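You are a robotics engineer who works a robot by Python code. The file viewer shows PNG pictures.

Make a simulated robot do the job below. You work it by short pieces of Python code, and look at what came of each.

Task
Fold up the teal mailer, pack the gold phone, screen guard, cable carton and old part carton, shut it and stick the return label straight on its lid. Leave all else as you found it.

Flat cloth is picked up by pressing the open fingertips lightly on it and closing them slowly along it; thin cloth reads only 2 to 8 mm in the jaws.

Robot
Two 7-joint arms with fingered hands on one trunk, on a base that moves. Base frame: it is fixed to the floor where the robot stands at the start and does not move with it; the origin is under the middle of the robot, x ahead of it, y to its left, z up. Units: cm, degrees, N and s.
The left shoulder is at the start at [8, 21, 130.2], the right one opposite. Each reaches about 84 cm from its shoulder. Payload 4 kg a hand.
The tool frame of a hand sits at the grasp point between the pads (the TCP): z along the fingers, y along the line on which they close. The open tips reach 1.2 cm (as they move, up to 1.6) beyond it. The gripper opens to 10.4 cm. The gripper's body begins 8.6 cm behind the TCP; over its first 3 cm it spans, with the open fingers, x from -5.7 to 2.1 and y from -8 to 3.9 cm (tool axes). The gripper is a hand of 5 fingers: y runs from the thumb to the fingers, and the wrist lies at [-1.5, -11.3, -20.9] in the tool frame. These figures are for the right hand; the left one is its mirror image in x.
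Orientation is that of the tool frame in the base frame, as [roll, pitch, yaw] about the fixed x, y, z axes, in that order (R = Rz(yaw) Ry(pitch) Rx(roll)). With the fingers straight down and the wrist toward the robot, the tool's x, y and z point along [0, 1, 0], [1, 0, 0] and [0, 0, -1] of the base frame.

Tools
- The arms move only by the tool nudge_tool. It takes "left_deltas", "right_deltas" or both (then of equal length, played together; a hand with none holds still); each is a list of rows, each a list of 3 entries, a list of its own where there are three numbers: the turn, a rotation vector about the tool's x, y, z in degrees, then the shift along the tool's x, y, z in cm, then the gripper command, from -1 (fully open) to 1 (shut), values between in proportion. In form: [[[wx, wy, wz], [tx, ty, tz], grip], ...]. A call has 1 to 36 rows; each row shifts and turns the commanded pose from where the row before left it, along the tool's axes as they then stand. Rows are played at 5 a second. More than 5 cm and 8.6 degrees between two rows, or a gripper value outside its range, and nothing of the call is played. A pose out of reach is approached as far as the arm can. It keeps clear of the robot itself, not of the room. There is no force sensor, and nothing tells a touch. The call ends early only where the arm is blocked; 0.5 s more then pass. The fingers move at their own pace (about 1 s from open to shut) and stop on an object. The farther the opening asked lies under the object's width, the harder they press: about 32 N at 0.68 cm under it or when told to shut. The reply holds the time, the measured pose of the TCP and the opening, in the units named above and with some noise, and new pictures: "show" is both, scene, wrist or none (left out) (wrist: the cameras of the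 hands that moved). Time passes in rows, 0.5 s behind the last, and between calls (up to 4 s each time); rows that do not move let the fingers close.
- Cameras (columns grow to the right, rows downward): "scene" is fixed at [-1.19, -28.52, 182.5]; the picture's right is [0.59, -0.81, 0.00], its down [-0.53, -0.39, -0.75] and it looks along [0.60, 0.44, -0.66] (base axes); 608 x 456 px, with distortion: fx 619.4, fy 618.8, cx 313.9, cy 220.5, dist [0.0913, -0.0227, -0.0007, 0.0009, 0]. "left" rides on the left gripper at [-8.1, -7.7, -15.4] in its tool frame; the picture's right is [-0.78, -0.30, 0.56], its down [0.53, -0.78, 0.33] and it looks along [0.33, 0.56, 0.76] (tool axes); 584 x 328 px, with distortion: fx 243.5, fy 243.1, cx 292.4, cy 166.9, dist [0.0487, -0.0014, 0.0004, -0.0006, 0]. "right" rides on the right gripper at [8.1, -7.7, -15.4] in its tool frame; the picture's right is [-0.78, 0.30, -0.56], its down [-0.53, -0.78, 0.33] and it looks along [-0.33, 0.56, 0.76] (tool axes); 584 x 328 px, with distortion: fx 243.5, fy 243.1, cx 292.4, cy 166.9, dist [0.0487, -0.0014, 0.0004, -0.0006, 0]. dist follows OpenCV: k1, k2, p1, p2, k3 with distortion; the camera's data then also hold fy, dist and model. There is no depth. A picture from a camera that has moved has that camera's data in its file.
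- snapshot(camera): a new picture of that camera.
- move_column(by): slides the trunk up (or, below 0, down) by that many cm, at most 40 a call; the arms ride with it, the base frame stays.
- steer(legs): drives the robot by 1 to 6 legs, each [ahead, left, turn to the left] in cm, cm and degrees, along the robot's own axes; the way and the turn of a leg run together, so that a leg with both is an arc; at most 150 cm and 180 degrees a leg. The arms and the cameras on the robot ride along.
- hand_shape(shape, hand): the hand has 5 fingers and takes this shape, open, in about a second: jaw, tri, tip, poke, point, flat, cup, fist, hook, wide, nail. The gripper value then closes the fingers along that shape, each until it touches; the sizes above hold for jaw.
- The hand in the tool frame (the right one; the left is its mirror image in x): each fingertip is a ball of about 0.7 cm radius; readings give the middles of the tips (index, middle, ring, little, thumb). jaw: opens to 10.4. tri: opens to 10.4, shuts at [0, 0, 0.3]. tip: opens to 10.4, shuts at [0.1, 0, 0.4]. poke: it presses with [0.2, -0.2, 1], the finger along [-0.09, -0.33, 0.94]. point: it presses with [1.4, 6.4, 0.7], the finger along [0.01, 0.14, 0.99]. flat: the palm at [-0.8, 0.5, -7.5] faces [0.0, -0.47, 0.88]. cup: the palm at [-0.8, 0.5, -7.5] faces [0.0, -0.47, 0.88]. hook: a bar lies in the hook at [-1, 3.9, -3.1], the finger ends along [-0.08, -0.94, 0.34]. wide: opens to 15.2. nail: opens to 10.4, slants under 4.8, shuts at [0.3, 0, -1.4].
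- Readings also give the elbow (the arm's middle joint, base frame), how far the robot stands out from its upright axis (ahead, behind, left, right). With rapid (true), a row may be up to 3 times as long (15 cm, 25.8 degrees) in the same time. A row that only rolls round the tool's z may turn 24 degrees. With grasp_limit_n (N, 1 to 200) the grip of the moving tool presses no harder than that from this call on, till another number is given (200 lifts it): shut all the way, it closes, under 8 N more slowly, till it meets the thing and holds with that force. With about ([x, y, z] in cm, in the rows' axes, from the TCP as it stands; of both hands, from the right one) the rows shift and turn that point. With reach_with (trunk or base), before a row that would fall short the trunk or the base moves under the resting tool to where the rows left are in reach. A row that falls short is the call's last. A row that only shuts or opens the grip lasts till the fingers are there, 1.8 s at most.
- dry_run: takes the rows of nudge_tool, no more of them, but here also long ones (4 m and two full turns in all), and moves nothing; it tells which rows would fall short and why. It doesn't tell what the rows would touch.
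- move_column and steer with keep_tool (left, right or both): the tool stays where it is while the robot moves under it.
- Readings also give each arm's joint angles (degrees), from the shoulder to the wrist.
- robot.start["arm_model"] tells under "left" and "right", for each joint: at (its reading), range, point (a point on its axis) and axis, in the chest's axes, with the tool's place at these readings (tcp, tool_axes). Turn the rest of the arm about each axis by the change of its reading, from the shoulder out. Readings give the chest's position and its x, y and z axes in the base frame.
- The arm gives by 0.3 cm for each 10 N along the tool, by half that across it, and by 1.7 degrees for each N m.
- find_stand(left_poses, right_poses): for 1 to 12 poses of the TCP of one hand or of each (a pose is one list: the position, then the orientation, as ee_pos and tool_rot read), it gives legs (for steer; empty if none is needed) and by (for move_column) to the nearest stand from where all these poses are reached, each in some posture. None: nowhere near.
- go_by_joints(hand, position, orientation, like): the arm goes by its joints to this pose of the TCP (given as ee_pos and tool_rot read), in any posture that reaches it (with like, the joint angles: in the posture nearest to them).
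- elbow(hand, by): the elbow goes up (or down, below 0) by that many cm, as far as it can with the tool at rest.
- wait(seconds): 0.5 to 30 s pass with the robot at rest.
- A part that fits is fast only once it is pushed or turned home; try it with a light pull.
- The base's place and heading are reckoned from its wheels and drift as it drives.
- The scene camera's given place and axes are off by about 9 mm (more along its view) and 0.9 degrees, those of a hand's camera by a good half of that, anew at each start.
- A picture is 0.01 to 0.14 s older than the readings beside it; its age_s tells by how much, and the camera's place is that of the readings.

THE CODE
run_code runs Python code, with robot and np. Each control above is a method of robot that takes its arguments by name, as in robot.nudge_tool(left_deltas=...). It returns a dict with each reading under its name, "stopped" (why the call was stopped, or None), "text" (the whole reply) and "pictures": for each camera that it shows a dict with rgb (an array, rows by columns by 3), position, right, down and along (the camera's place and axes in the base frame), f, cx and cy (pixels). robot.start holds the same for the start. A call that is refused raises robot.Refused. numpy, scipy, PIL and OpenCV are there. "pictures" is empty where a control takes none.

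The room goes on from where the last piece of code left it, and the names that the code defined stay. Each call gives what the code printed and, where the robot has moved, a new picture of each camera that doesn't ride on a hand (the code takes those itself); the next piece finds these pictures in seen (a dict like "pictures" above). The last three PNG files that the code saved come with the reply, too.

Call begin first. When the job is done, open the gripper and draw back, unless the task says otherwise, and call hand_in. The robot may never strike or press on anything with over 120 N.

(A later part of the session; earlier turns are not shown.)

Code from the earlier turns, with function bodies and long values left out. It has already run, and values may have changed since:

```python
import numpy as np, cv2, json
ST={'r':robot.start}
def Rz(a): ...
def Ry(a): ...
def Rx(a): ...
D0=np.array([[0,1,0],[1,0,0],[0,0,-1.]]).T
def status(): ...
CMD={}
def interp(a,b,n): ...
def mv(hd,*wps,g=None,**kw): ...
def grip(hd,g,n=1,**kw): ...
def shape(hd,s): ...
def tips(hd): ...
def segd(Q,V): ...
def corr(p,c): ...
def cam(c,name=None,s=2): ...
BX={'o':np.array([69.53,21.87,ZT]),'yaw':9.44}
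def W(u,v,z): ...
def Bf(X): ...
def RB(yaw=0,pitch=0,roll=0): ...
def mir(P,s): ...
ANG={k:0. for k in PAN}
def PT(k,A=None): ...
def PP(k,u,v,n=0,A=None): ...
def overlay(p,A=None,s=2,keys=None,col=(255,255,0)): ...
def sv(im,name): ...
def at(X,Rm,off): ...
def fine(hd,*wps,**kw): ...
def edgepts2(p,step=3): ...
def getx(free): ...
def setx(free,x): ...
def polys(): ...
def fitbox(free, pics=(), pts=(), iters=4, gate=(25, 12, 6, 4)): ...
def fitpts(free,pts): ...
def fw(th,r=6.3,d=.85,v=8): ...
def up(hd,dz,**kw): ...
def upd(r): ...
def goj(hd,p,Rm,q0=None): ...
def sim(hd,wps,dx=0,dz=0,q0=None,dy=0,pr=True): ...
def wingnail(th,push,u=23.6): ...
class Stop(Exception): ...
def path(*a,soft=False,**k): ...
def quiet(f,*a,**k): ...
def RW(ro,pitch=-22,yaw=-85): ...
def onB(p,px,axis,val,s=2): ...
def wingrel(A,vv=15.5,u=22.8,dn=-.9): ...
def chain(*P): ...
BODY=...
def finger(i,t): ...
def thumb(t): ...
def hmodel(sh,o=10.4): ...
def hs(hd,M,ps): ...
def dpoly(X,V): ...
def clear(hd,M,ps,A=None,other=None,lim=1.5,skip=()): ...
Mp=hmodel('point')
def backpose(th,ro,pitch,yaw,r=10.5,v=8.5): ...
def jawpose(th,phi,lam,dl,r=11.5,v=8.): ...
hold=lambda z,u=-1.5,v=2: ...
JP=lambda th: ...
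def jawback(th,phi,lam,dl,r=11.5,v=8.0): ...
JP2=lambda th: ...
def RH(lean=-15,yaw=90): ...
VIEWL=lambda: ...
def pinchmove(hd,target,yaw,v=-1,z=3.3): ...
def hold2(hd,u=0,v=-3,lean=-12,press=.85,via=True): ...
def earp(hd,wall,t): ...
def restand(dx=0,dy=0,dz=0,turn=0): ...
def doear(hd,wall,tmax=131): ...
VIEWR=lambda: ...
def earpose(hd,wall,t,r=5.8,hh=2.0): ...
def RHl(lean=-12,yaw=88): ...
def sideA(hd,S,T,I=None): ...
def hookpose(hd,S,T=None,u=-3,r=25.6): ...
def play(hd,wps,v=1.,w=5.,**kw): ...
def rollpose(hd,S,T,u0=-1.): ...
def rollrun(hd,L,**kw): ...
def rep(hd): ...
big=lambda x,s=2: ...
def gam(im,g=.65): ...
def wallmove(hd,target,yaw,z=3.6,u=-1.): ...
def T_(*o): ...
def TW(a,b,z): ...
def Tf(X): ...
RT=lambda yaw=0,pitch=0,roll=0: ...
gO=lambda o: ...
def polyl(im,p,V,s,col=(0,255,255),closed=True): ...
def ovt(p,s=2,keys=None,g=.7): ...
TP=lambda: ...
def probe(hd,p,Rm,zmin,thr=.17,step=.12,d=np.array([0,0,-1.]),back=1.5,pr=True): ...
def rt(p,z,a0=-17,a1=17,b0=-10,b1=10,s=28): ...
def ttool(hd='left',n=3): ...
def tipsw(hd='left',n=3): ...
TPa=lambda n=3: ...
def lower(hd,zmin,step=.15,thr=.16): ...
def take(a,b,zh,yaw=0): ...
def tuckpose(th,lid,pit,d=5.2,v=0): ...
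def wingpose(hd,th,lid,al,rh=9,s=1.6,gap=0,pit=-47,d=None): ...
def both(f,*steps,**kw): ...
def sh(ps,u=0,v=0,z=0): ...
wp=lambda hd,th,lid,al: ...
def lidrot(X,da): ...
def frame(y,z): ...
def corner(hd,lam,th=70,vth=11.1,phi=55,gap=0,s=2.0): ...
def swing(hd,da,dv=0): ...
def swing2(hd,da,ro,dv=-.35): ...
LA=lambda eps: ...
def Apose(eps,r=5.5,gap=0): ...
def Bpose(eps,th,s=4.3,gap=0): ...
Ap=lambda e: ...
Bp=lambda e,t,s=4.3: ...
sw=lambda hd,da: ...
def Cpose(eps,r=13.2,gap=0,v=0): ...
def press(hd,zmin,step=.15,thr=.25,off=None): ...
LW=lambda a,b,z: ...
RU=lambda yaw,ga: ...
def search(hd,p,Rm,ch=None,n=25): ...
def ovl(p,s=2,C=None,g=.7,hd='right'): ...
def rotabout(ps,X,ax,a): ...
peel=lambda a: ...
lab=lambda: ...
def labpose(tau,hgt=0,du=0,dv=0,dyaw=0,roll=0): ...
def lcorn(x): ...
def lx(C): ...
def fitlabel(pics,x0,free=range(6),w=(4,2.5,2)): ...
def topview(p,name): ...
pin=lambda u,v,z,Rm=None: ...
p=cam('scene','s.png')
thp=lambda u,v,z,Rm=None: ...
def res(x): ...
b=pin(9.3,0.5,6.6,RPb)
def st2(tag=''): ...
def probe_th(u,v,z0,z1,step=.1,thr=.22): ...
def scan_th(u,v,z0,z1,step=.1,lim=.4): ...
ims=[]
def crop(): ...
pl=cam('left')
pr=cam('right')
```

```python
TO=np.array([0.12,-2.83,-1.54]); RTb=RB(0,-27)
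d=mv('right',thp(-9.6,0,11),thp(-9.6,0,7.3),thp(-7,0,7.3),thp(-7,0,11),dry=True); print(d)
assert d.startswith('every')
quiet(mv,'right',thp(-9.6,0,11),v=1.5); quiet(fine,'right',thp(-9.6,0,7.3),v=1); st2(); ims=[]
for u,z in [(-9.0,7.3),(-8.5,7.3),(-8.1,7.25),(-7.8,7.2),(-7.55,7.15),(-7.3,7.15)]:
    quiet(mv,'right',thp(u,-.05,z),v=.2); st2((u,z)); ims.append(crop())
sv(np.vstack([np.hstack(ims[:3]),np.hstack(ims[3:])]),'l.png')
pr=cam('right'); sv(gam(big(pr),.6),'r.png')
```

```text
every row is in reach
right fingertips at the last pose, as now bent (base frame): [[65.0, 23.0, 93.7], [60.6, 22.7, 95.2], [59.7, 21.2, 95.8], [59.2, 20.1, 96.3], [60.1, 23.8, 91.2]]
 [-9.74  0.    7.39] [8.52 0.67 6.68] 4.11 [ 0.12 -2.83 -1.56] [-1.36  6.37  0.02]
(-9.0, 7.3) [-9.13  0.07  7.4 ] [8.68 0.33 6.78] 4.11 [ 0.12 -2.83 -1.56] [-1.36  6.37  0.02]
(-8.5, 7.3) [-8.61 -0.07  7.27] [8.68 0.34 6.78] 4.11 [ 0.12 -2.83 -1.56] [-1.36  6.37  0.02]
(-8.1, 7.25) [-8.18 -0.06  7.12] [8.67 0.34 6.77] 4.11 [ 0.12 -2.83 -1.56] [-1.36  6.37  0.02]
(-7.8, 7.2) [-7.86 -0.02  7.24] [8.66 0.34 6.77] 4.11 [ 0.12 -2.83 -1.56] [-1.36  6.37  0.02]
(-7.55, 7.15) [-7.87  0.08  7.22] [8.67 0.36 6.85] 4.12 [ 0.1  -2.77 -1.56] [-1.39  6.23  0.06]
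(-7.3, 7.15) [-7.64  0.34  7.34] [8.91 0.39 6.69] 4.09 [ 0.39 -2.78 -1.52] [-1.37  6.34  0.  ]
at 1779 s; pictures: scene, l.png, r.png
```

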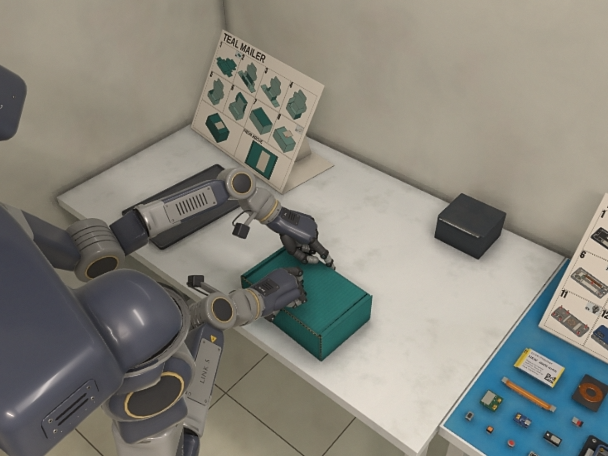

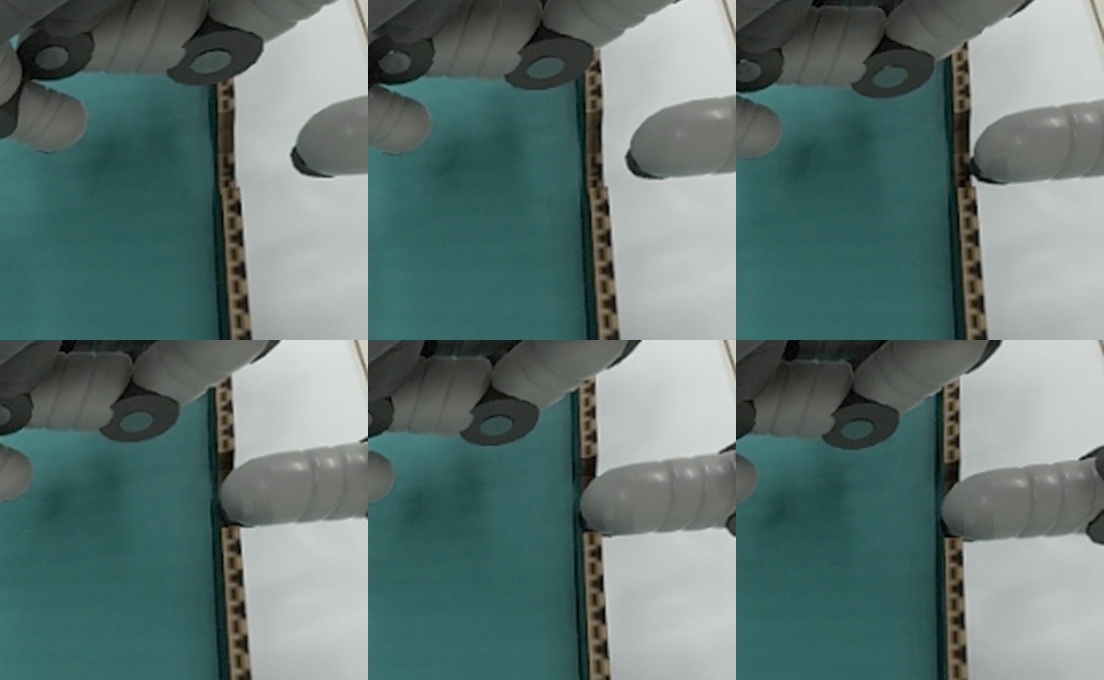

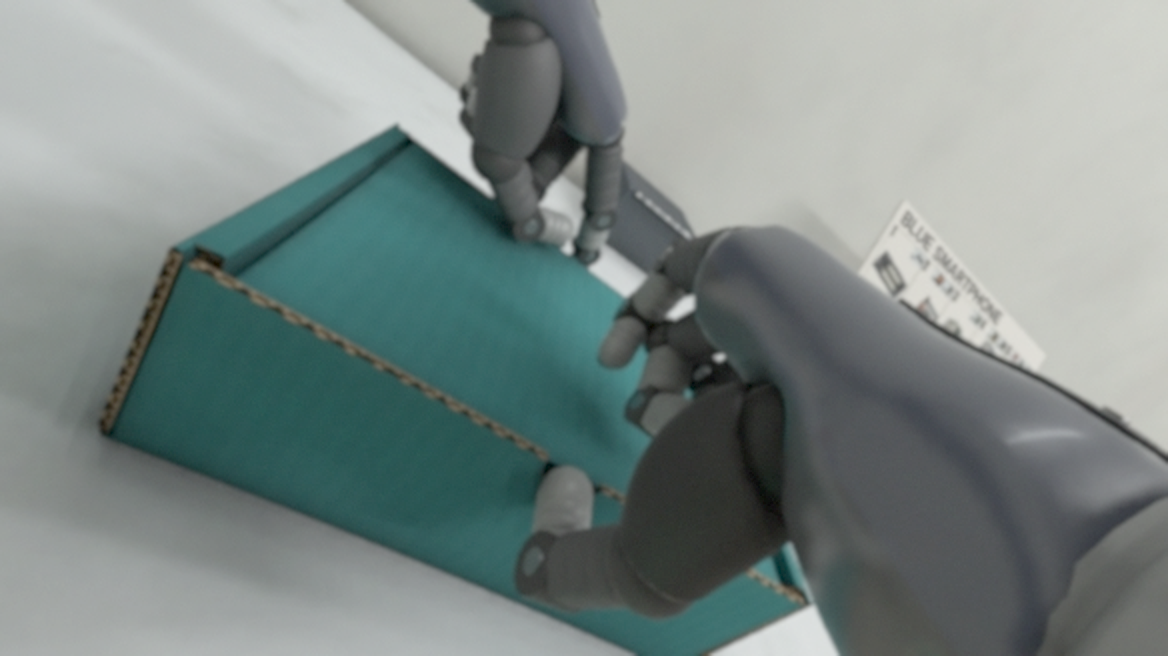

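```python
ims=[];ir=[]
for u,z in [(-7.3,7.4),(-7.3,7.65),(-7.3,7.9)]:
    quiet(mv,'right',thp(u,-.05,z),v=.1); st2((u,z)); ims.append(crop()); ir.append(gam(big(cam('right')),.6)[200:540,100:468])
sv(np.vstack([np.hstack(ims[:3]),np.hstack(ir)]),'l.png')
```

```text
(-7.3, 7.4) [-7.4  0.4  7.4] [8.71 0.61 6.71] 4.12 [ 0.31 -2.82 -1.54] [-1.36  6.16 -0.02]
(-7.3, 7.65) [-7.53  0.41  7.53] [8.94 0.59 6.85] 4.11 [ 0.42 -2.82 -1.5 ] [-1.37  6.22 -0.02]
(-7.3, 7.9) [-7.59  0.43  7.74] [8.79 0.52 6.85] 4.12 [ 0.4  -2.83 -1.49] [-1.49  6.28  0.07]
at 1791 s; pictures: scene, l.png
```

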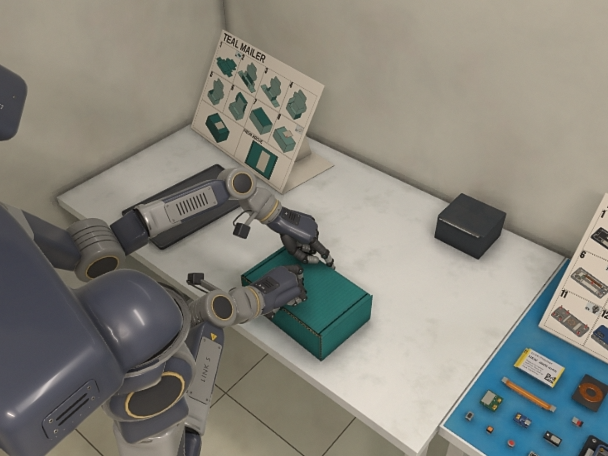

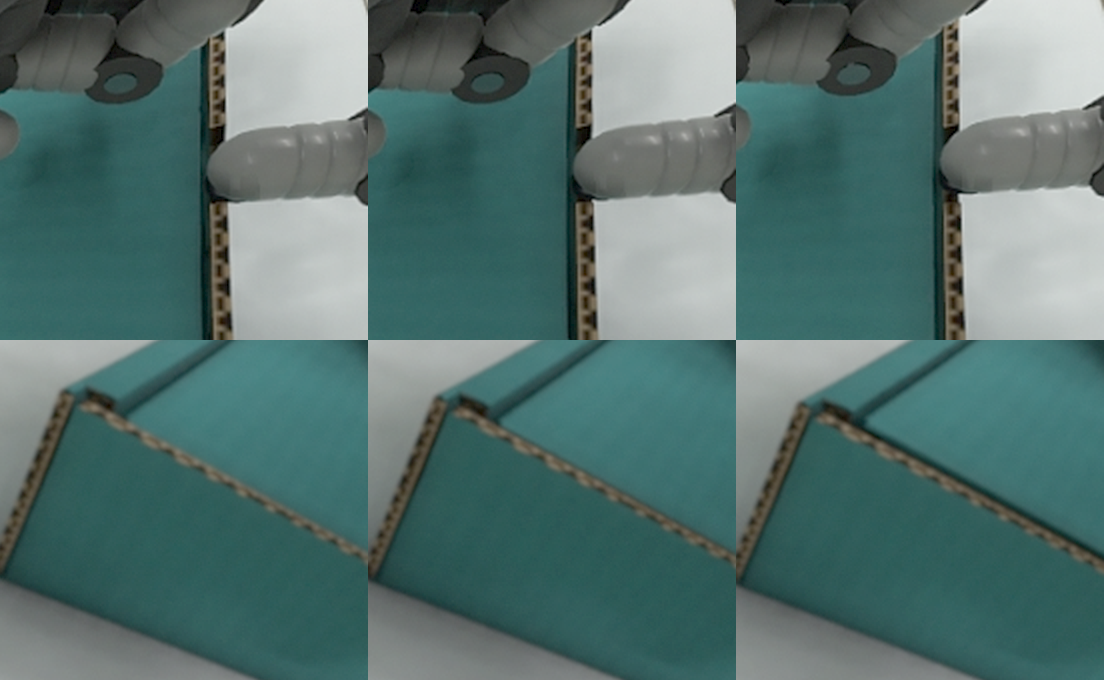

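```python
ims=[];ir=[]
ua=lambda z:7.74-np.sqrt(15.04**2-(z-7.95)**2)
for z in [8.3,8.8,9.5]:
    quiet(mv,'right',thp(ua(z),-.05,z),v=.12); st2((round(ua(z),2),z)); ims.append(crop()); ir.append(gam(big(cam('right')),.6)[200:540,100:468])
sv(np.vstack([np.hstack(ims[:3]),np.hstack(ir)]),'l.png')
pr=cam('right'); sv(gam(big(pr),.6),'r.png')
```

```text
(np.float64(-7.3), 8.3) [-7.45  0.46  8.09] [8.79 0.45 6.89] 4.13 [ 0.43 -2.85 -1.49] [-1.39  6.29 -0.01]
(np.float64(-7.28), 8.8) [-7.47  0.43  8.74] [8.82 0.45 6.89] 4.19 [ 0.41 -2.77 -1.58] [-1.37  6.26 -0.05]
(np.float64(-7.22), 9.5) [-7.25  0.13  9.46] [8.81 0.52 6.97] 4.18 [ 0.43 -2.79 -1.53] [-1.44  6.26  0.  ]
at 1805 s; pictures: scene, l.png, r.png
```

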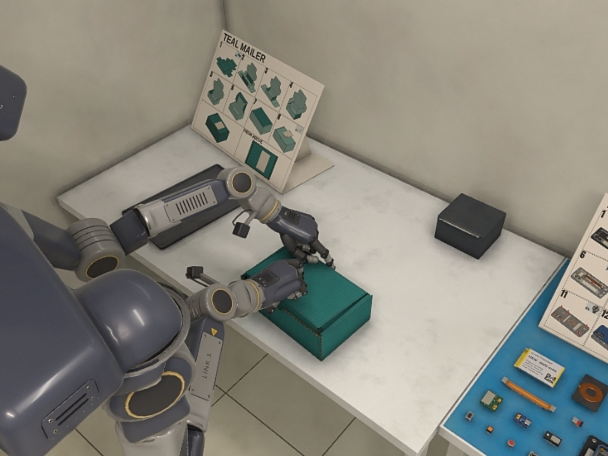

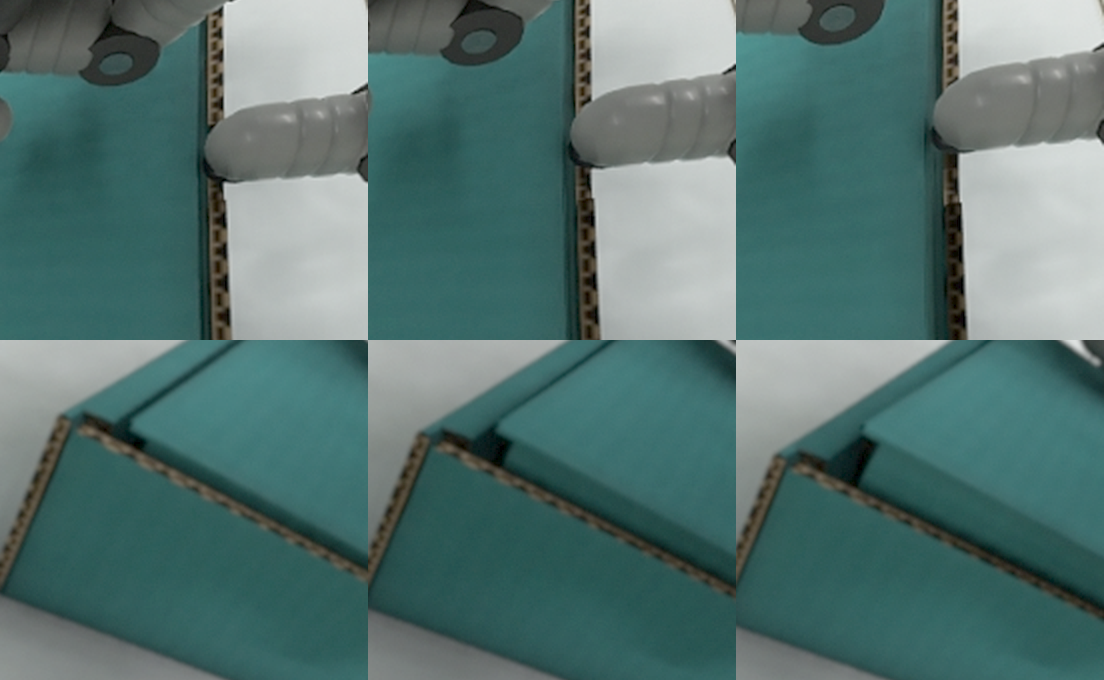

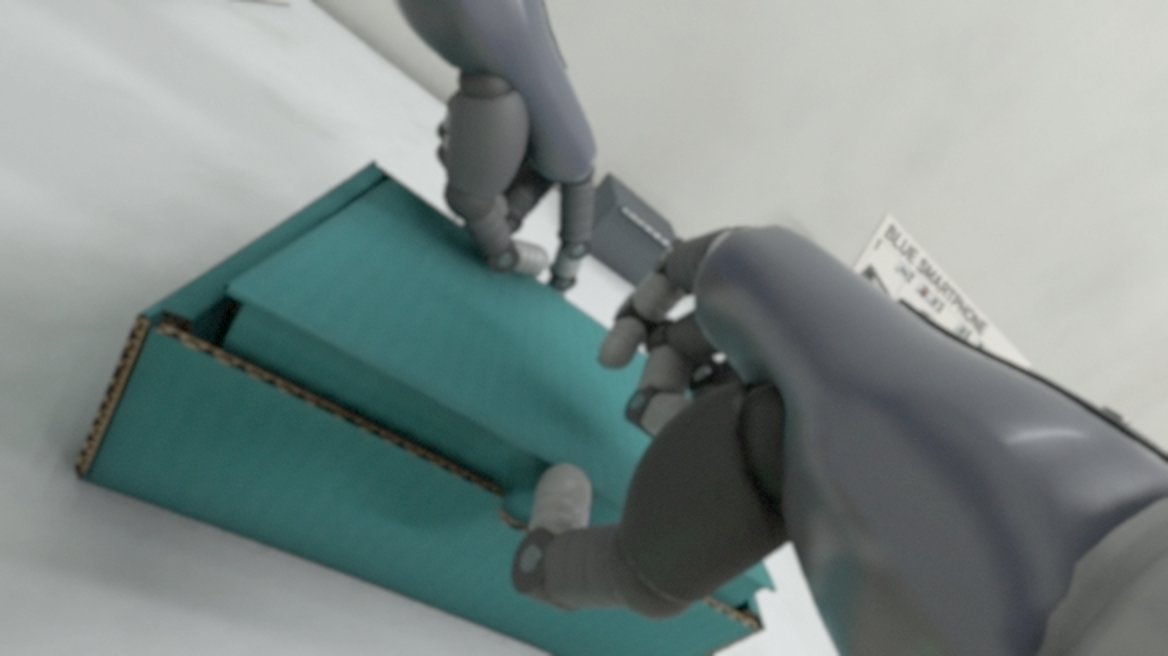

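```python
for a in [(-55,-8,0),(-55,5,0),(-55,12,0),(-65,0,0),(-65,-8,0),(-70,-20,0),(-55,0,12),(-55,0,-12),(-45,15,0),(-35,20,0)]:
    c=pin(8.7,0.5,6.6,RB(*a)); d=mv('left',c,dry=True)
    print(a,d[:60].replace('\n',' '),[clear('left',Mp[[i for i in range(len(Mp)) if not (Mp[i,1]>5 and Mp[i,2]>-2.5)]],c,A={'lid':LA(e)},lim=1).get('lid') for e in (8,18,28)])
```

```text
(-55, -8, 0) every row is in reach left fingertips at the last pose, as n [(-0.3, (-2, 1, -3)), (-0.7, (-2, 1, -3)), (-0.9, (-1, 1, -3))]
(-55, 5, 0) every row is in reach left fingertips at the last pose, as n [(0.9, (-2, 1, -3)), (0.5, (-2, 1, -3)), (0.0, (-2, 1, -3))]
(-55, 12, 0) every row is in reach left fingertips at the last pose, as n [None, None, (0.6, (-2, 1, -3))]
(-65, 0, 0) every row is in reach left fingertips at the last pose, as n [(0.5, (-2, 1, -3)), (0.2, (-2, 1, -3)), (-0.1, (-2, 1, -3))]
(-65, -8, 0) every row is in reach left fingertips at the last pose, as n [(-0.2, (-2, 1, -3)), (-0.5, (-2, 1, -3)), (-0.8, (-2, 1, -3))]
(-70, -20, 0) left hand would fall short: row 3 (row 3: joint 4 at its end [(-1.0, (-1, 1, -3)), (-1.0, (-1, 0, -4)), (-1.2, (-1, 0, -4))]
(-55, 0, 12) every row is in reach left fingertips at the last pose, as n [(0.3, (-2, 1, -3)), (-0.2, (-2, 1, -3)), (-0.7, (-2, 1, -3))]
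(-55, 0, -12) every row is in reach left fingertips at the last pose, as n [(0.5, (-2, 1, -3)), (0.1, (-2, 1, -3)), (-0.2, (-2, 1, -3))]
(-45, 15, 0) every row is in reach left fingertips at the last pose, as n [None, None, (0.6, (-2, 1, -3))]
(-35, 20, 0) every row is in reach left fingertips at the last pose, as n [None, None, (0.8, (-2, 1, -3))]
at 1805 s; pictures: scene
```

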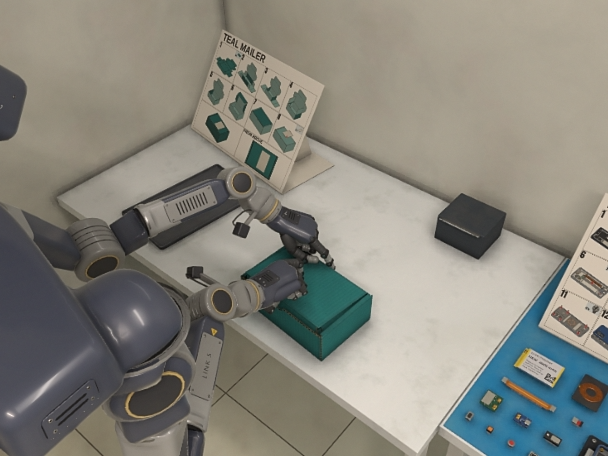

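```python
RPb=RB(-55,12)
print(clear('left',Mp,pin(8.55,0.5,6.6,RPb),other=(hmodel('nail'),thp(-6.5,0,12)),lim=4))
quiet(mv,'left',*[pin(8.7-.15*f,0.5,6.6,RB(-55,-8+20*f)) for f in np.linspace(.2,1,5)],w=2); st2()
for z in [10.2,11.0,11.8]:
    quiet(mv,'right',thp(ua(z)+.1,-.05,z),v=.15); st2((round(ua(z),2),z))
pr=cam('right'); sv(gam(big(pr),.6),'r.png')
pl=cam('left'); sv(gam(big(pl),.6),'l.png')
```

```text
{'B': (-0.3, (-1, 6, -1)), 'lid': (-0.3, (-1, 6, -1)), 'hand': (2.7, (-8, -8, -15))}
 [-7.48  0.26  9.5 ] [8.6  0.48 6.73] 4.09 [ 0.31 -2.83 -1.47] [-1.44  6.31  0.01]
(np.float64(-7.13), 10.2) [-7.23  0.44 10.15] [8.63 0.44 6.75] 4.13 [ 0.33 -2.82 -1.48] [-1.43  6.26  0.06]
(np.float64(-6.99), 11.0) [-7.13  0.31 10.95] [8.82 0.56 6.52] 4.12 [ 0.3  -2.76 -1.51] [-1.38  6.28  0.01]
(np.float64(-6.8), 11.8) [-6.92  0.25 11.85] [8.61 0.51 6.59] 4.12 [ 0.29 -2.8  -1.48] [-1.41  6.22 -0.03]
at 1824 s; pictures: scene, r.png, l.png
```

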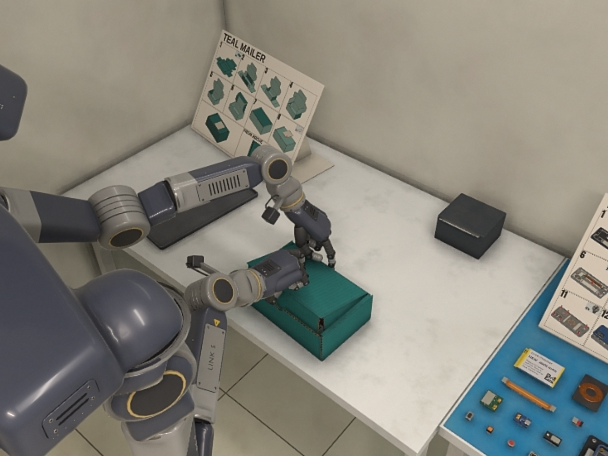

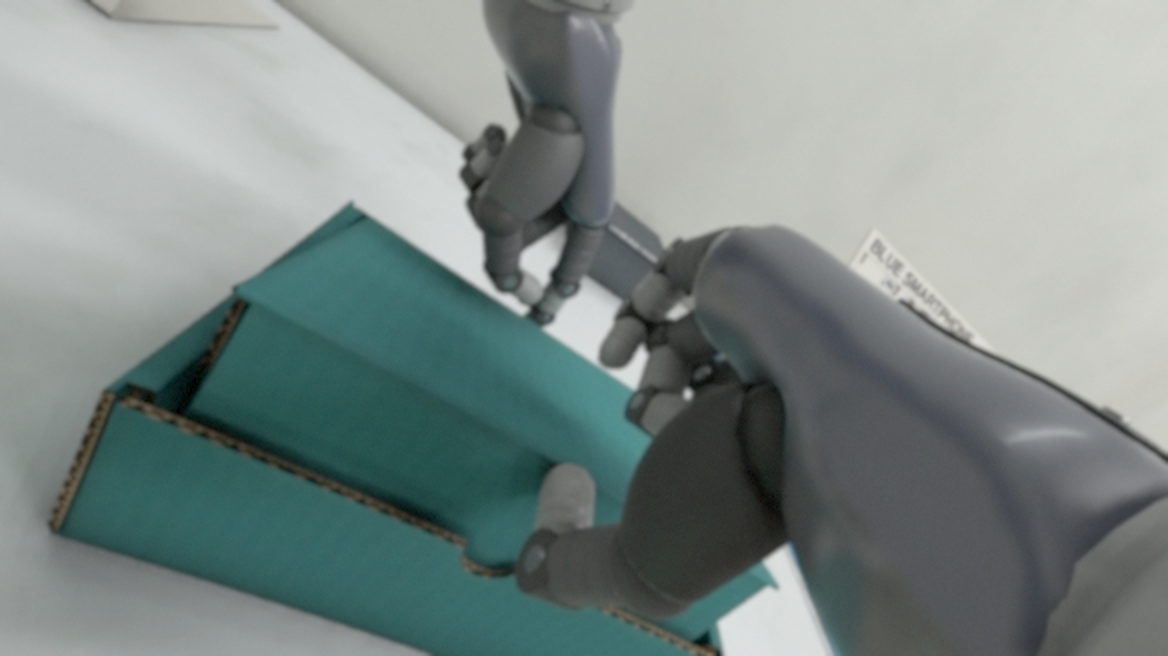

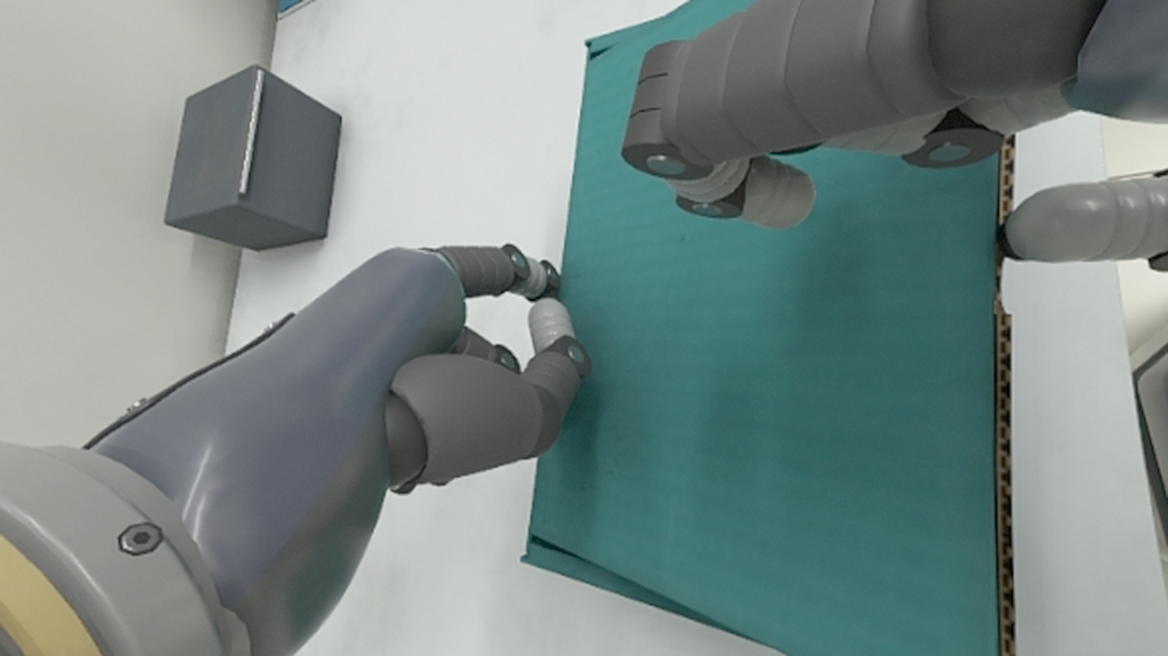

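```python
Mn=hmodel('nail'); Lp=CMD['left']
seq=[(z,RB(0,-27+(z-11.8)*3)) for z in [12.6,13.4,14.2,15.0,15.8]]
for z,Rm in seq: print(z,clear('left',Mp,Lp,other=(Mn,thp(ua(z)+.1,0,z,Rm)),lim=4).get('hand'))
ps=[thp(ua(z)+.1,-.05,z,Rm) for z,Rm in seq]
d=mv('right',*ps,dry=True); print(d)
print([x for x in BODY])
```

```text
12.6 (2.3, (-8, -8, -15))
13.4 (1.9, (-8, -8, -15))
14.2 (1.3, (-8, -8, -15))
15.0 (0.9, (-8, -8, -15))
15.8 (0.7, (-8, -8, -15))
every row is in reach
right fingertips at the last pose, as now bent (base frame): [[67.2, 22.6, 97.1], [63.2, 22.2, 99.5], [62.5, 20.7, 100.2], [62.0, 19.6, 100.7], [61.9, 23.7, 95.9]]
[array([ 0.5,  1. , -9.2,  1.8]), array([  0.5,  -1.5, -10.8,   1.8]), array([  0.5,  -4. , -12.5,   1.8]), array([-1.6,  1. , -9.2,  1.8]), array([ -1.6,  -1.5, -10.8,   1.8]), array([ -1.6,  -4. , -12.5,   1.8]), array([-3.8,  1. , -9.2,  1.8]), array([ -3.8,  -1.5, -10.8,   1.8]), array([ -3.8,  -4. , -12.5,   1.8]), array([ -1.5,  -6.5, -14.8,   3.9]), array([ -1.5,  -8.9, -17.8,   4.1]), array([ -1.5, -11.3, -20.9,   5.5]), array([  8.1,  -7.7, -15.4,   2.3]), array([  4.5,  -8. , -16. ,   1.2])]
at 1824 s; pictures: scene
```

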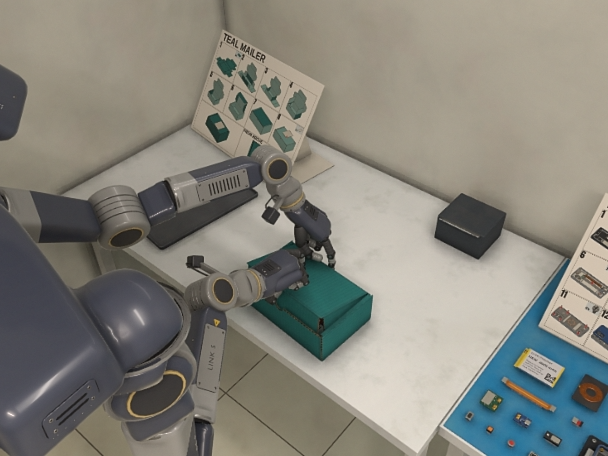

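```python
for sgn in (1,-1):
    seq=[(z,Rz(BX['yaw'])@Rx(sgn*(z-11.8)*4)@Ry(-27+(z-11.8)*2.5)@D0) for z in [12.6,13.4,14.2,15.0,15.8]]
    cl=[clear('left',Mp,Lp,other=(Mn,thp(ua(z)+.1,0,z,Rm)),lim=9).get('hand')[0] for z,Rm in seq]; print(sgn,cl)
    if min(cl)>2: break
ps=[thp(ua(z)+.1,-.05,z,Rm) for z,Rm in seq]
d=mv('right',*ps,dry=True); print(d)
if d.startswith('every') and min(cl)>2:
    for p_ in ps: quiet(mv,'right',p_,v=.25,w=1.5); st2()
    pr=cam('right'); sv(gam(big(pr),.6),'r.png')
    pl=cam('left'); sv(gam(big(pl),.6),'l.png')
```

```text
1 [2.6, 2.6, 2.7, 2.8, 3.0]
every row is in reach
right fingertips at the last pose, as now bent (base frame): [[67.0, 22.2, 97.3], [62.9, 21.3, 99.1], [62.1, 19.6, 99.3], [61.7, 18.4, 99.5], [61.9, 23.6, 95.9]]
 [-6.77  0.26 12.76] [8.53 0.56 6.62] 4.1 [ 0.27 -2.78 -1.56] [-1.4   6.25  0.  ]
 [-6.17  0.27 13.46] [8.58 0.45 6.6 ] 4.1 [ 0.27 -2.78 -1.56] [-1.37  6.24 -0.01]
 [-5.84  0.36 14.34] [8.64 0.35 6.66] 4.1 [ 0.28 -2.84 -1.57] [-1.4   6.32  0.  ]
 [-5.63  0.07 15.17] [8.63 0.37 6.71] 4.1 [ 0.3  -2.79 -1.47] [-1.4   6.3  -0.01]
 [-5.11  0.16 15.96] [8.64 0.64 6.76] 4.11 [ 0.3  -2.79 -1.47] [-1.42  6.38 -0.01]
at 1845 s; pictures: scene, r.png, l.png
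```

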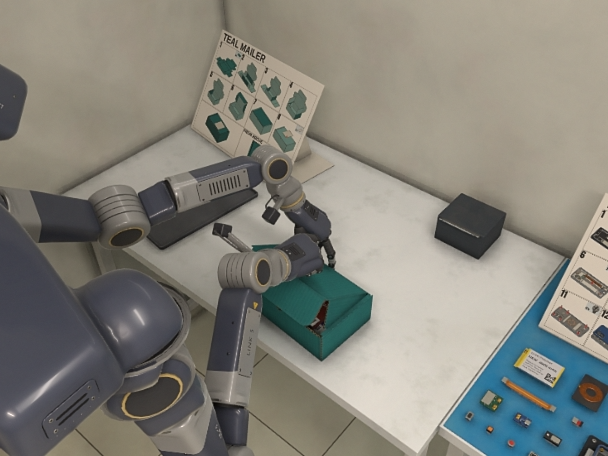

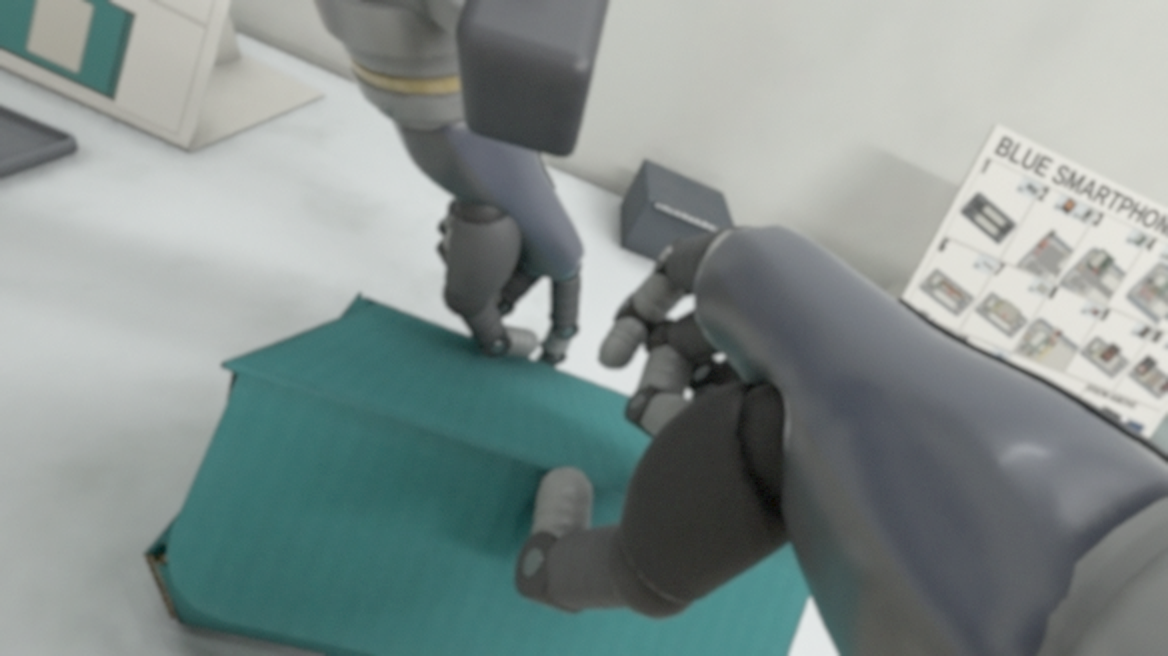

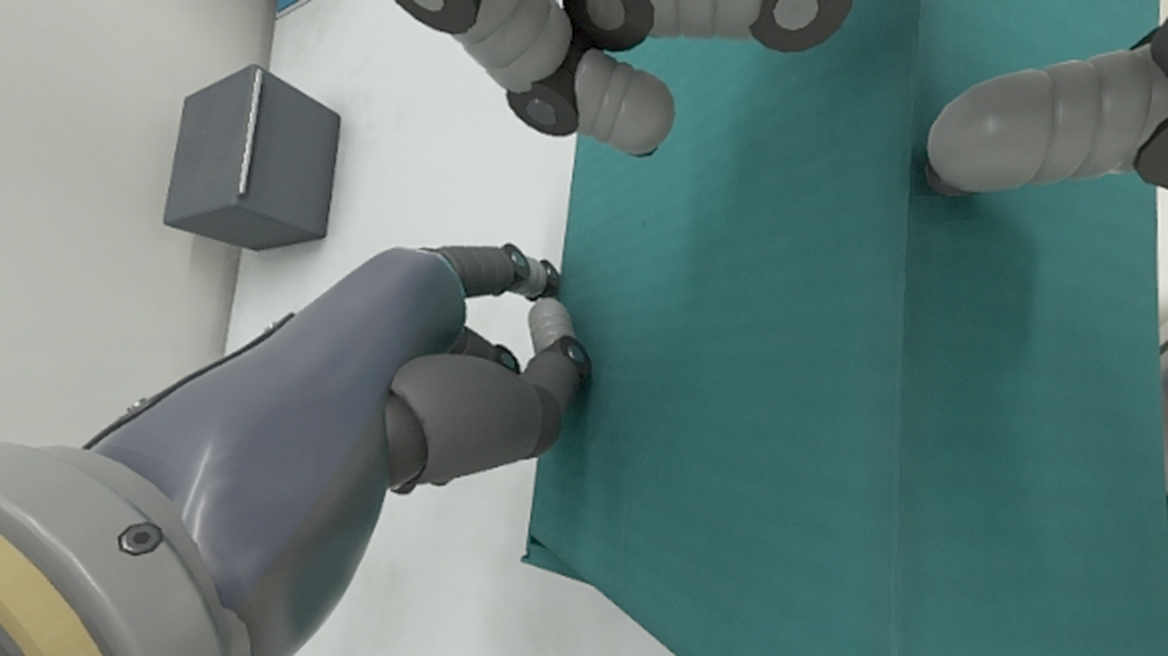

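```python
p0,R0=CMD['right']; Rb_=Rz(BX['yaw'])
quiet(mv,'right',(p0+Rb_@[-.6,0,.3],R0),v=.1); st2()
quiet(mv,'right',(p0+Rb_@[-2.0,0,2.0],R0),v=.5)
quiet(mv,'left',pin(10,0.5,6.8,RPb),v=.5)
pr=cam('right'); sv(gam(big(pr),.6),'r.png')
ps=(W(-8,-20,24),RB(0,-15)); d=mv('right',(p0+Rb_@[-2.0,-3,6.0],R0),ps,dry=True); print(d)
if d.startswith('every'): mv('right',(p0+Rb_@[-2.0,-3,6.0],R0),ps,v=2.5)
a=pin(11,3,16,RPb); b=(W(0,26,16),RB(-55,-15)); d=mv('left',a,b,dry=True); print(d)
if d.startswith('every'): mv('left',a,b,v=2.5)
pl=cam('left'); sv(gam(big(pl),.5),'l.png')
p=cam('scene'); sv(gam(big(p,5),.5)[1100:1900,1100:2000],'s.png')
```

```text
[-5.63  0.02 16.1 ] [8.59 0.4  6.56] 4.09 [ 0.16 -2.78 -1.46] [-1.42  6.38 -0.01]
Traceback (most recent call last):
  File "code213", line 4, in <module>
    quiet(mv,'left',pin(10,0.5,6.8,RPb),v=.5)
    ~~~~~^^^^^^^^^^^^^^^^^^^^^^^^^^^^^^^^^^^^
  File "code37", line 9, in quiet
    with contextlib.redirect_stdout(io.StringIO()) as b: return f(*a,**k)
                                                                ~^^^^^^^^
  File "code5", line 40, in mv
    return path(L=list(wps),gl=g,**kw) if hd=='left' else path(R=list(wps),gr=g,**kw)
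           ~~~~^^^^^^^^^^^^^^^^^^^^^^^
  File "code37", line 6, in path
    if isinstance(r,dict) and r.get('stopped') and not soft: raise Stop(r['stopped'])
                                                             ^^^^^^^^^^^^^^^^^^^^^^^^
Stop: [('left hand out of reach, approached as far as the arm can', 'row 3 (row 3: joint 4 at its end (1 is at the shoulder); short by 0.5 cm and 0.0 degrees)')]
at 1854 s; pictures: scene
```

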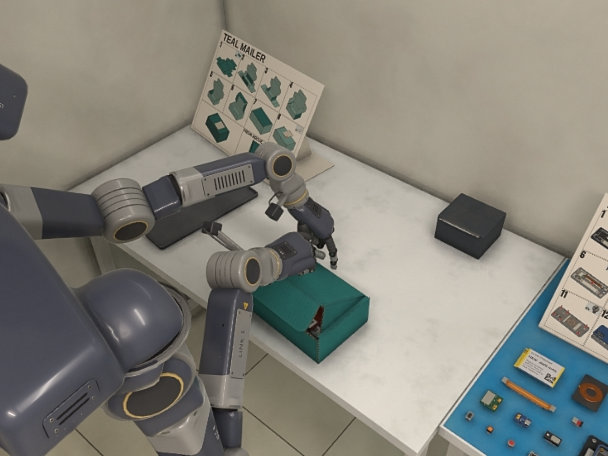

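```python
status(); st2()
pr=cam('right'); sv(gam(big(pr),.6),'r.png')
p0,R0=CMD['right']
ps=(W(-8,-20,24),RB(0,-15)); d=mv('right',(p0+Rb_@[-1.0,-3,4.0],R0),ps,dry=True); print(d)
if d.startswith('every'): mv('right',(p0+Rb_@[-1.0,-3,4.0],R0),ps,v=2.5)
a=pin(9.3,3,14,RB(-55,5)); a2=pin(8,14,19,RB(-55,-5)); b=(W(0,26,16),RB(-55,-15)); d=mv('left',a,a2,b,dry=True); print(d)
A30={'lid':LA(30),'tuck':65}
print([clear('left',Mp,x,A=A30) for x in interp(CMD['left'],a,3)+interp(a,a2,3)+interp(a2,b,3)])
if d.startswith('every'): mv('left',a,a2,b,v=2.5)
pl=cam('left'); sv(gam(big(pl),.5),'l.png')
p=cam('scene'); sv(gam(big(p,5),.5)[1100:1900,1100:2000],'s.png')
```

```text
left [74.82, 27.82, 88.16] [-167.4, 0.4, 26.0] point open 0.01 q [-15.1, 67.1, -24.6, 23.1, 38.8, -69.0, -43.3] elb [43.95, 47.41, 111.21]
right [62.97, 23.45, 97.16] [162.6, -16.2, 81.2] nail open 4.09 q [25.6, 13.0, -49.6, 115.2, -12.7, -71.0, 44.0] elb [22.43, 7.56, 94.96]
base [9.64, 32.07, 0.5] chest [12.44, 32.28, 124.69] t 1853.8
 [-7.08  0.17 17.69] [9.43 0.45 6.74] 4.09 [ 0.16 -2.78 -1.46] [-1.42  6.38 -0.01]
every row is in reach
right fingertips at the last pose, as now bent (base frame): [[58.1, 4.0, 106.0], [54.1, 3.6, 108.3], [53.4, 2.1, 109.0], [52.9, 0.9, 109.6], [52.8, 4.9, 104.6]]
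right at [ 55.75   4.05 103.82] err [-0.08 -0.1  -0.23] ang 0.6 open 4.09
every row is in reach
left fingertips at the last pose, as now bent (base frame): [[72.1, 42.2, 97.7], [70.5, 50.6, 101.4], [71.7, 51.7, 101.9], [72.7, 52.3, 102.3], [70.1, 45.4, 99.5]]
[{'B': (1.3, (-1, 6, 0)), 'lid': (1.3, (-1, 6, 0))}, {}, {}, {}, {}, {}, {}, {}, {}]
left at [70.64 48.48 96.23] err [-0.33  0.17  0.18] ang 1.0 open 0.01
at 1862 s; pictures: scene, r.png, l.png, s.png
```

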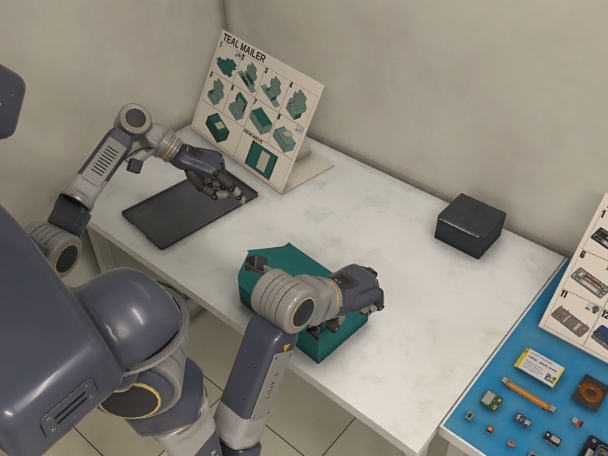

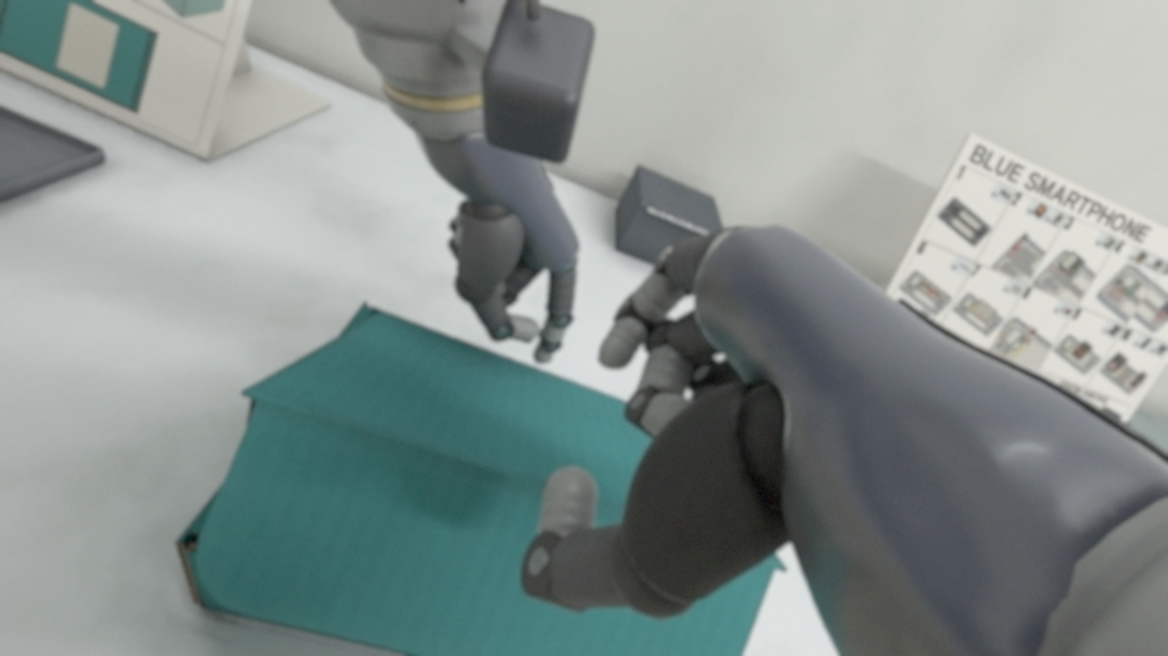

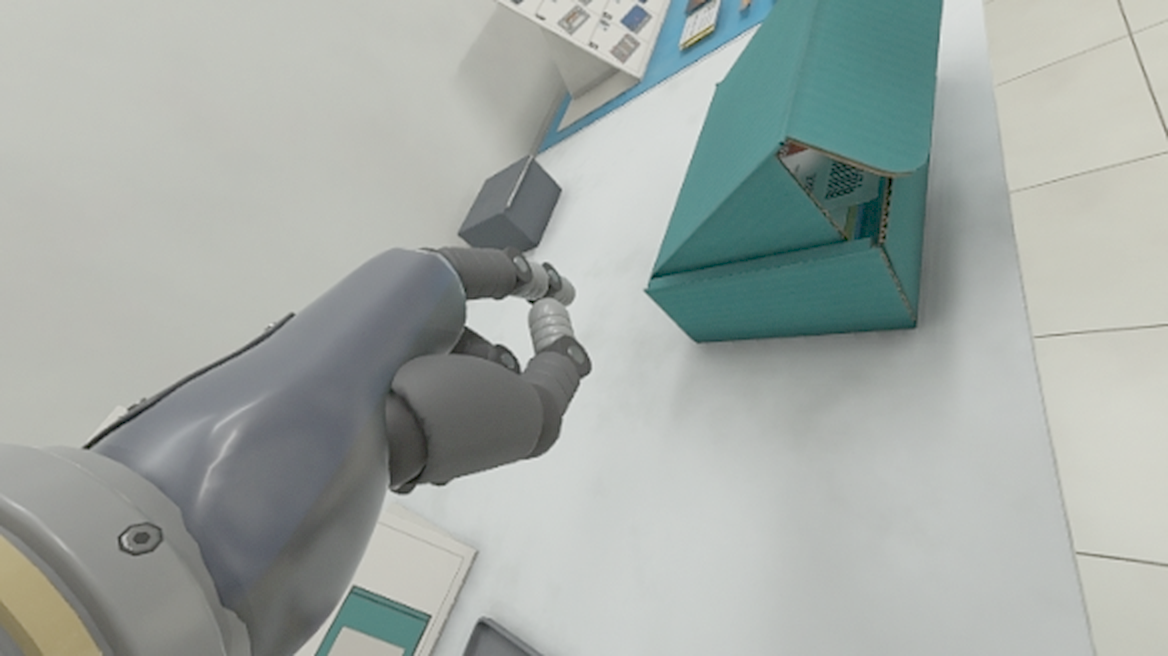

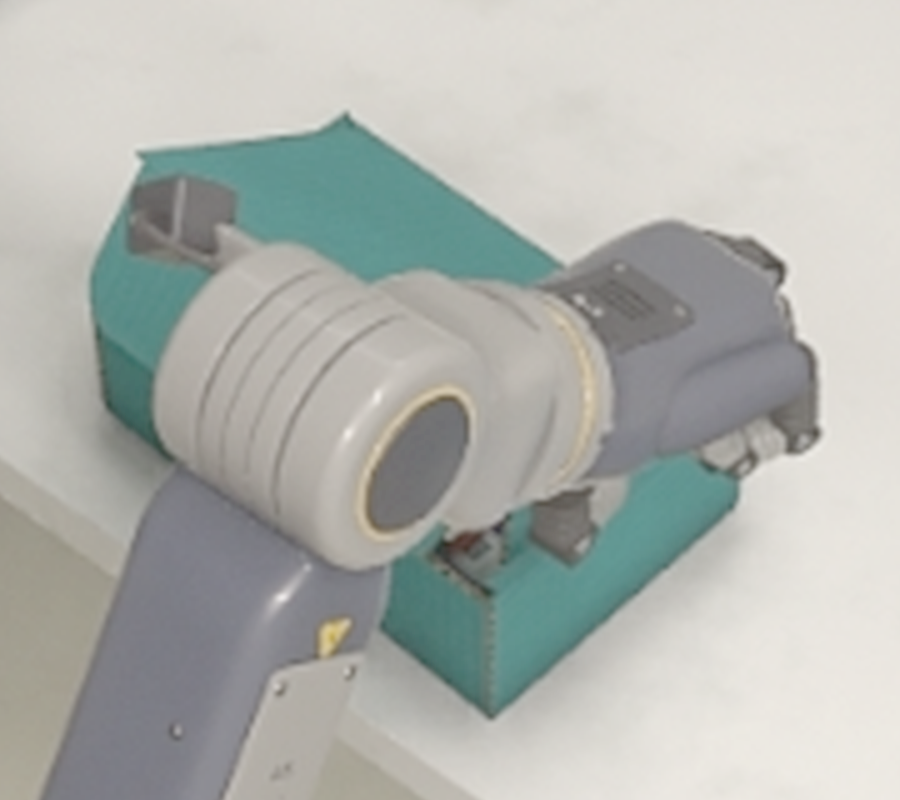

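```python
ANG.update(lid=LA(30),tuck=62); fitbox(['x','y','yaw','lid','tuck'],[pl]) if False else None
sv(gam(big(pl,6),.5)[300:800,2200:2800],'l0.png')
print(Bf(pl['position']))
b=(W(0.5,19,11.5),RB(-55,-15)); d=mv('left',b,dry=True); print(d); print(clear('left',Mp,b,lim=3))
if d.startswith('every'): mv('left',b,v=2)
pl=cam('left'); sv(gam(big(pl),.5),'l.png'); print(Bf(pl['position']))
```

```text
[-14.88  30.74  29.  ]
every row is in reach
left fingertips at the last pose, as now bent (base frame): [[71.6, 35.2, 93.3], [70.0, 43.6, 96.9], [71.2, 44.7, 97.4], [72.2, 45.3, 97.8], [69.6, 38.4, 95.0]]
{'lid': (2.9, (-1, 6, 0)), 'WL': (2.9, (-1, 6, 0))}
left at [70.2  41.32 91.52] err [-0.16 -0.   -0.03] ang 1.0 open 0.01
[-13.9   23.52  24.27]
at 1864 s; pictures: scene, l0.png, l.png
```

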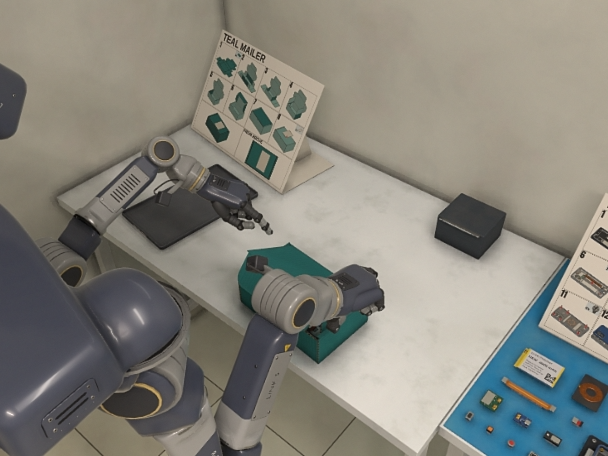

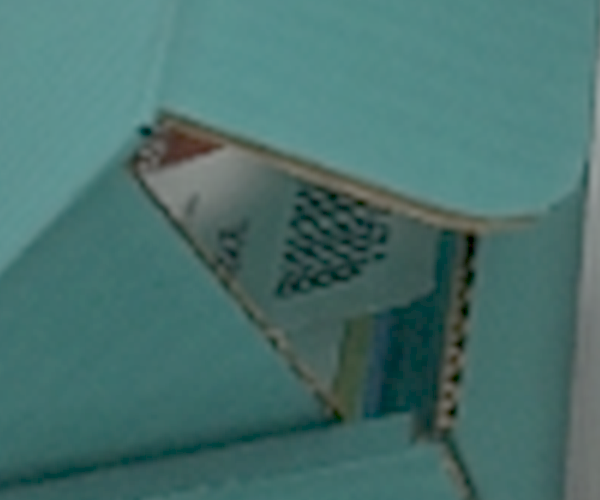

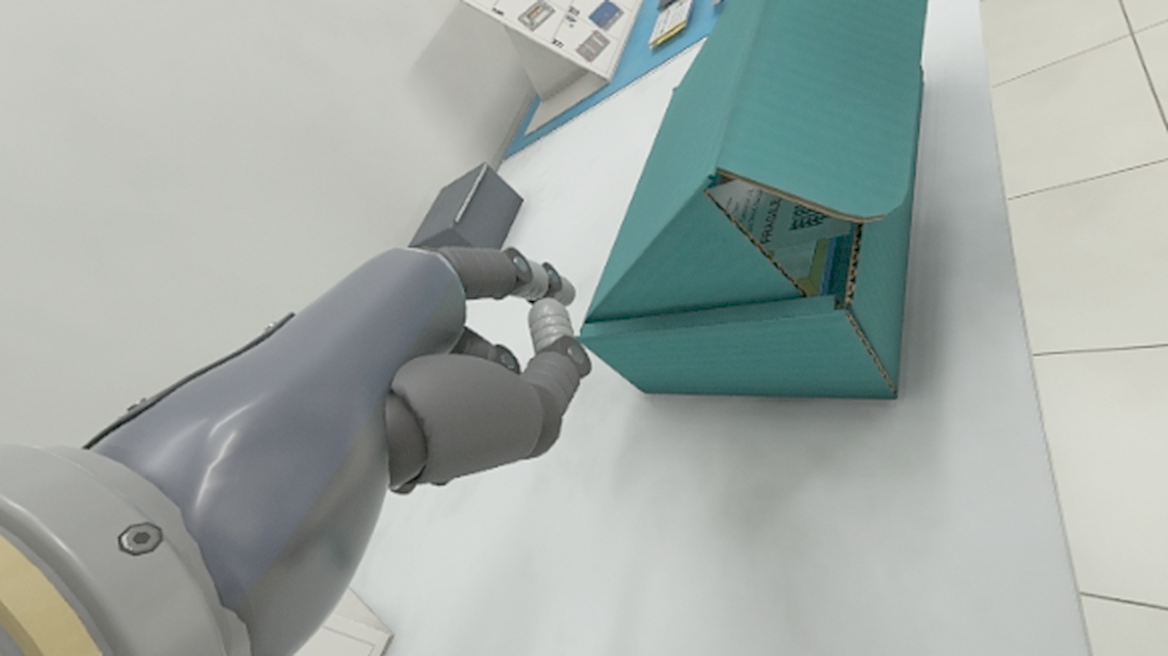

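```python
import types
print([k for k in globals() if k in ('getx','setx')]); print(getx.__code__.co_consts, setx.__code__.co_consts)
pr=cam('right')
try:
    fitbox(['x','y','yaw','lid','tuck'],[pl,pr])
except Exception as e: print('ERR',repr(e))
print(BX,ANG)
sv(gam(overlay(pl,keys=['F','lid','tuck','WL','SL','TL']),.6),'lo.png'); sv(gam(overlay(pr,keys=['F','lid','tuck','WR','SR','TR']),.6),'ro.png')
print(np.round([Bf(PP('tuck',u,0)) for u in (29.4,36.1)],2))
```

```text
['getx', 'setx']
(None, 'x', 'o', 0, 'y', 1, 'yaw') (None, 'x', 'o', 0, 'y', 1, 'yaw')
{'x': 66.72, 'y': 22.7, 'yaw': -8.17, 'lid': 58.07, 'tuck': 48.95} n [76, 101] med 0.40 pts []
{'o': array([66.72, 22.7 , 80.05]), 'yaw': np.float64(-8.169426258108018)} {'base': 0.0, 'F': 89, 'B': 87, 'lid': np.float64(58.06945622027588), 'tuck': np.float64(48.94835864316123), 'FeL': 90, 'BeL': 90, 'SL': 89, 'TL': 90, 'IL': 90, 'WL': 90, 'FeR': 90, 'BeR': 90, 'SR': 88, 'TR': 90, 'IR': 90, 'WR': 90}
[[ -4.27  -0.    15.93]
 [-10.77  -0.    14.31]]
at 1864 s; pictures: lo.png, ro.png
```

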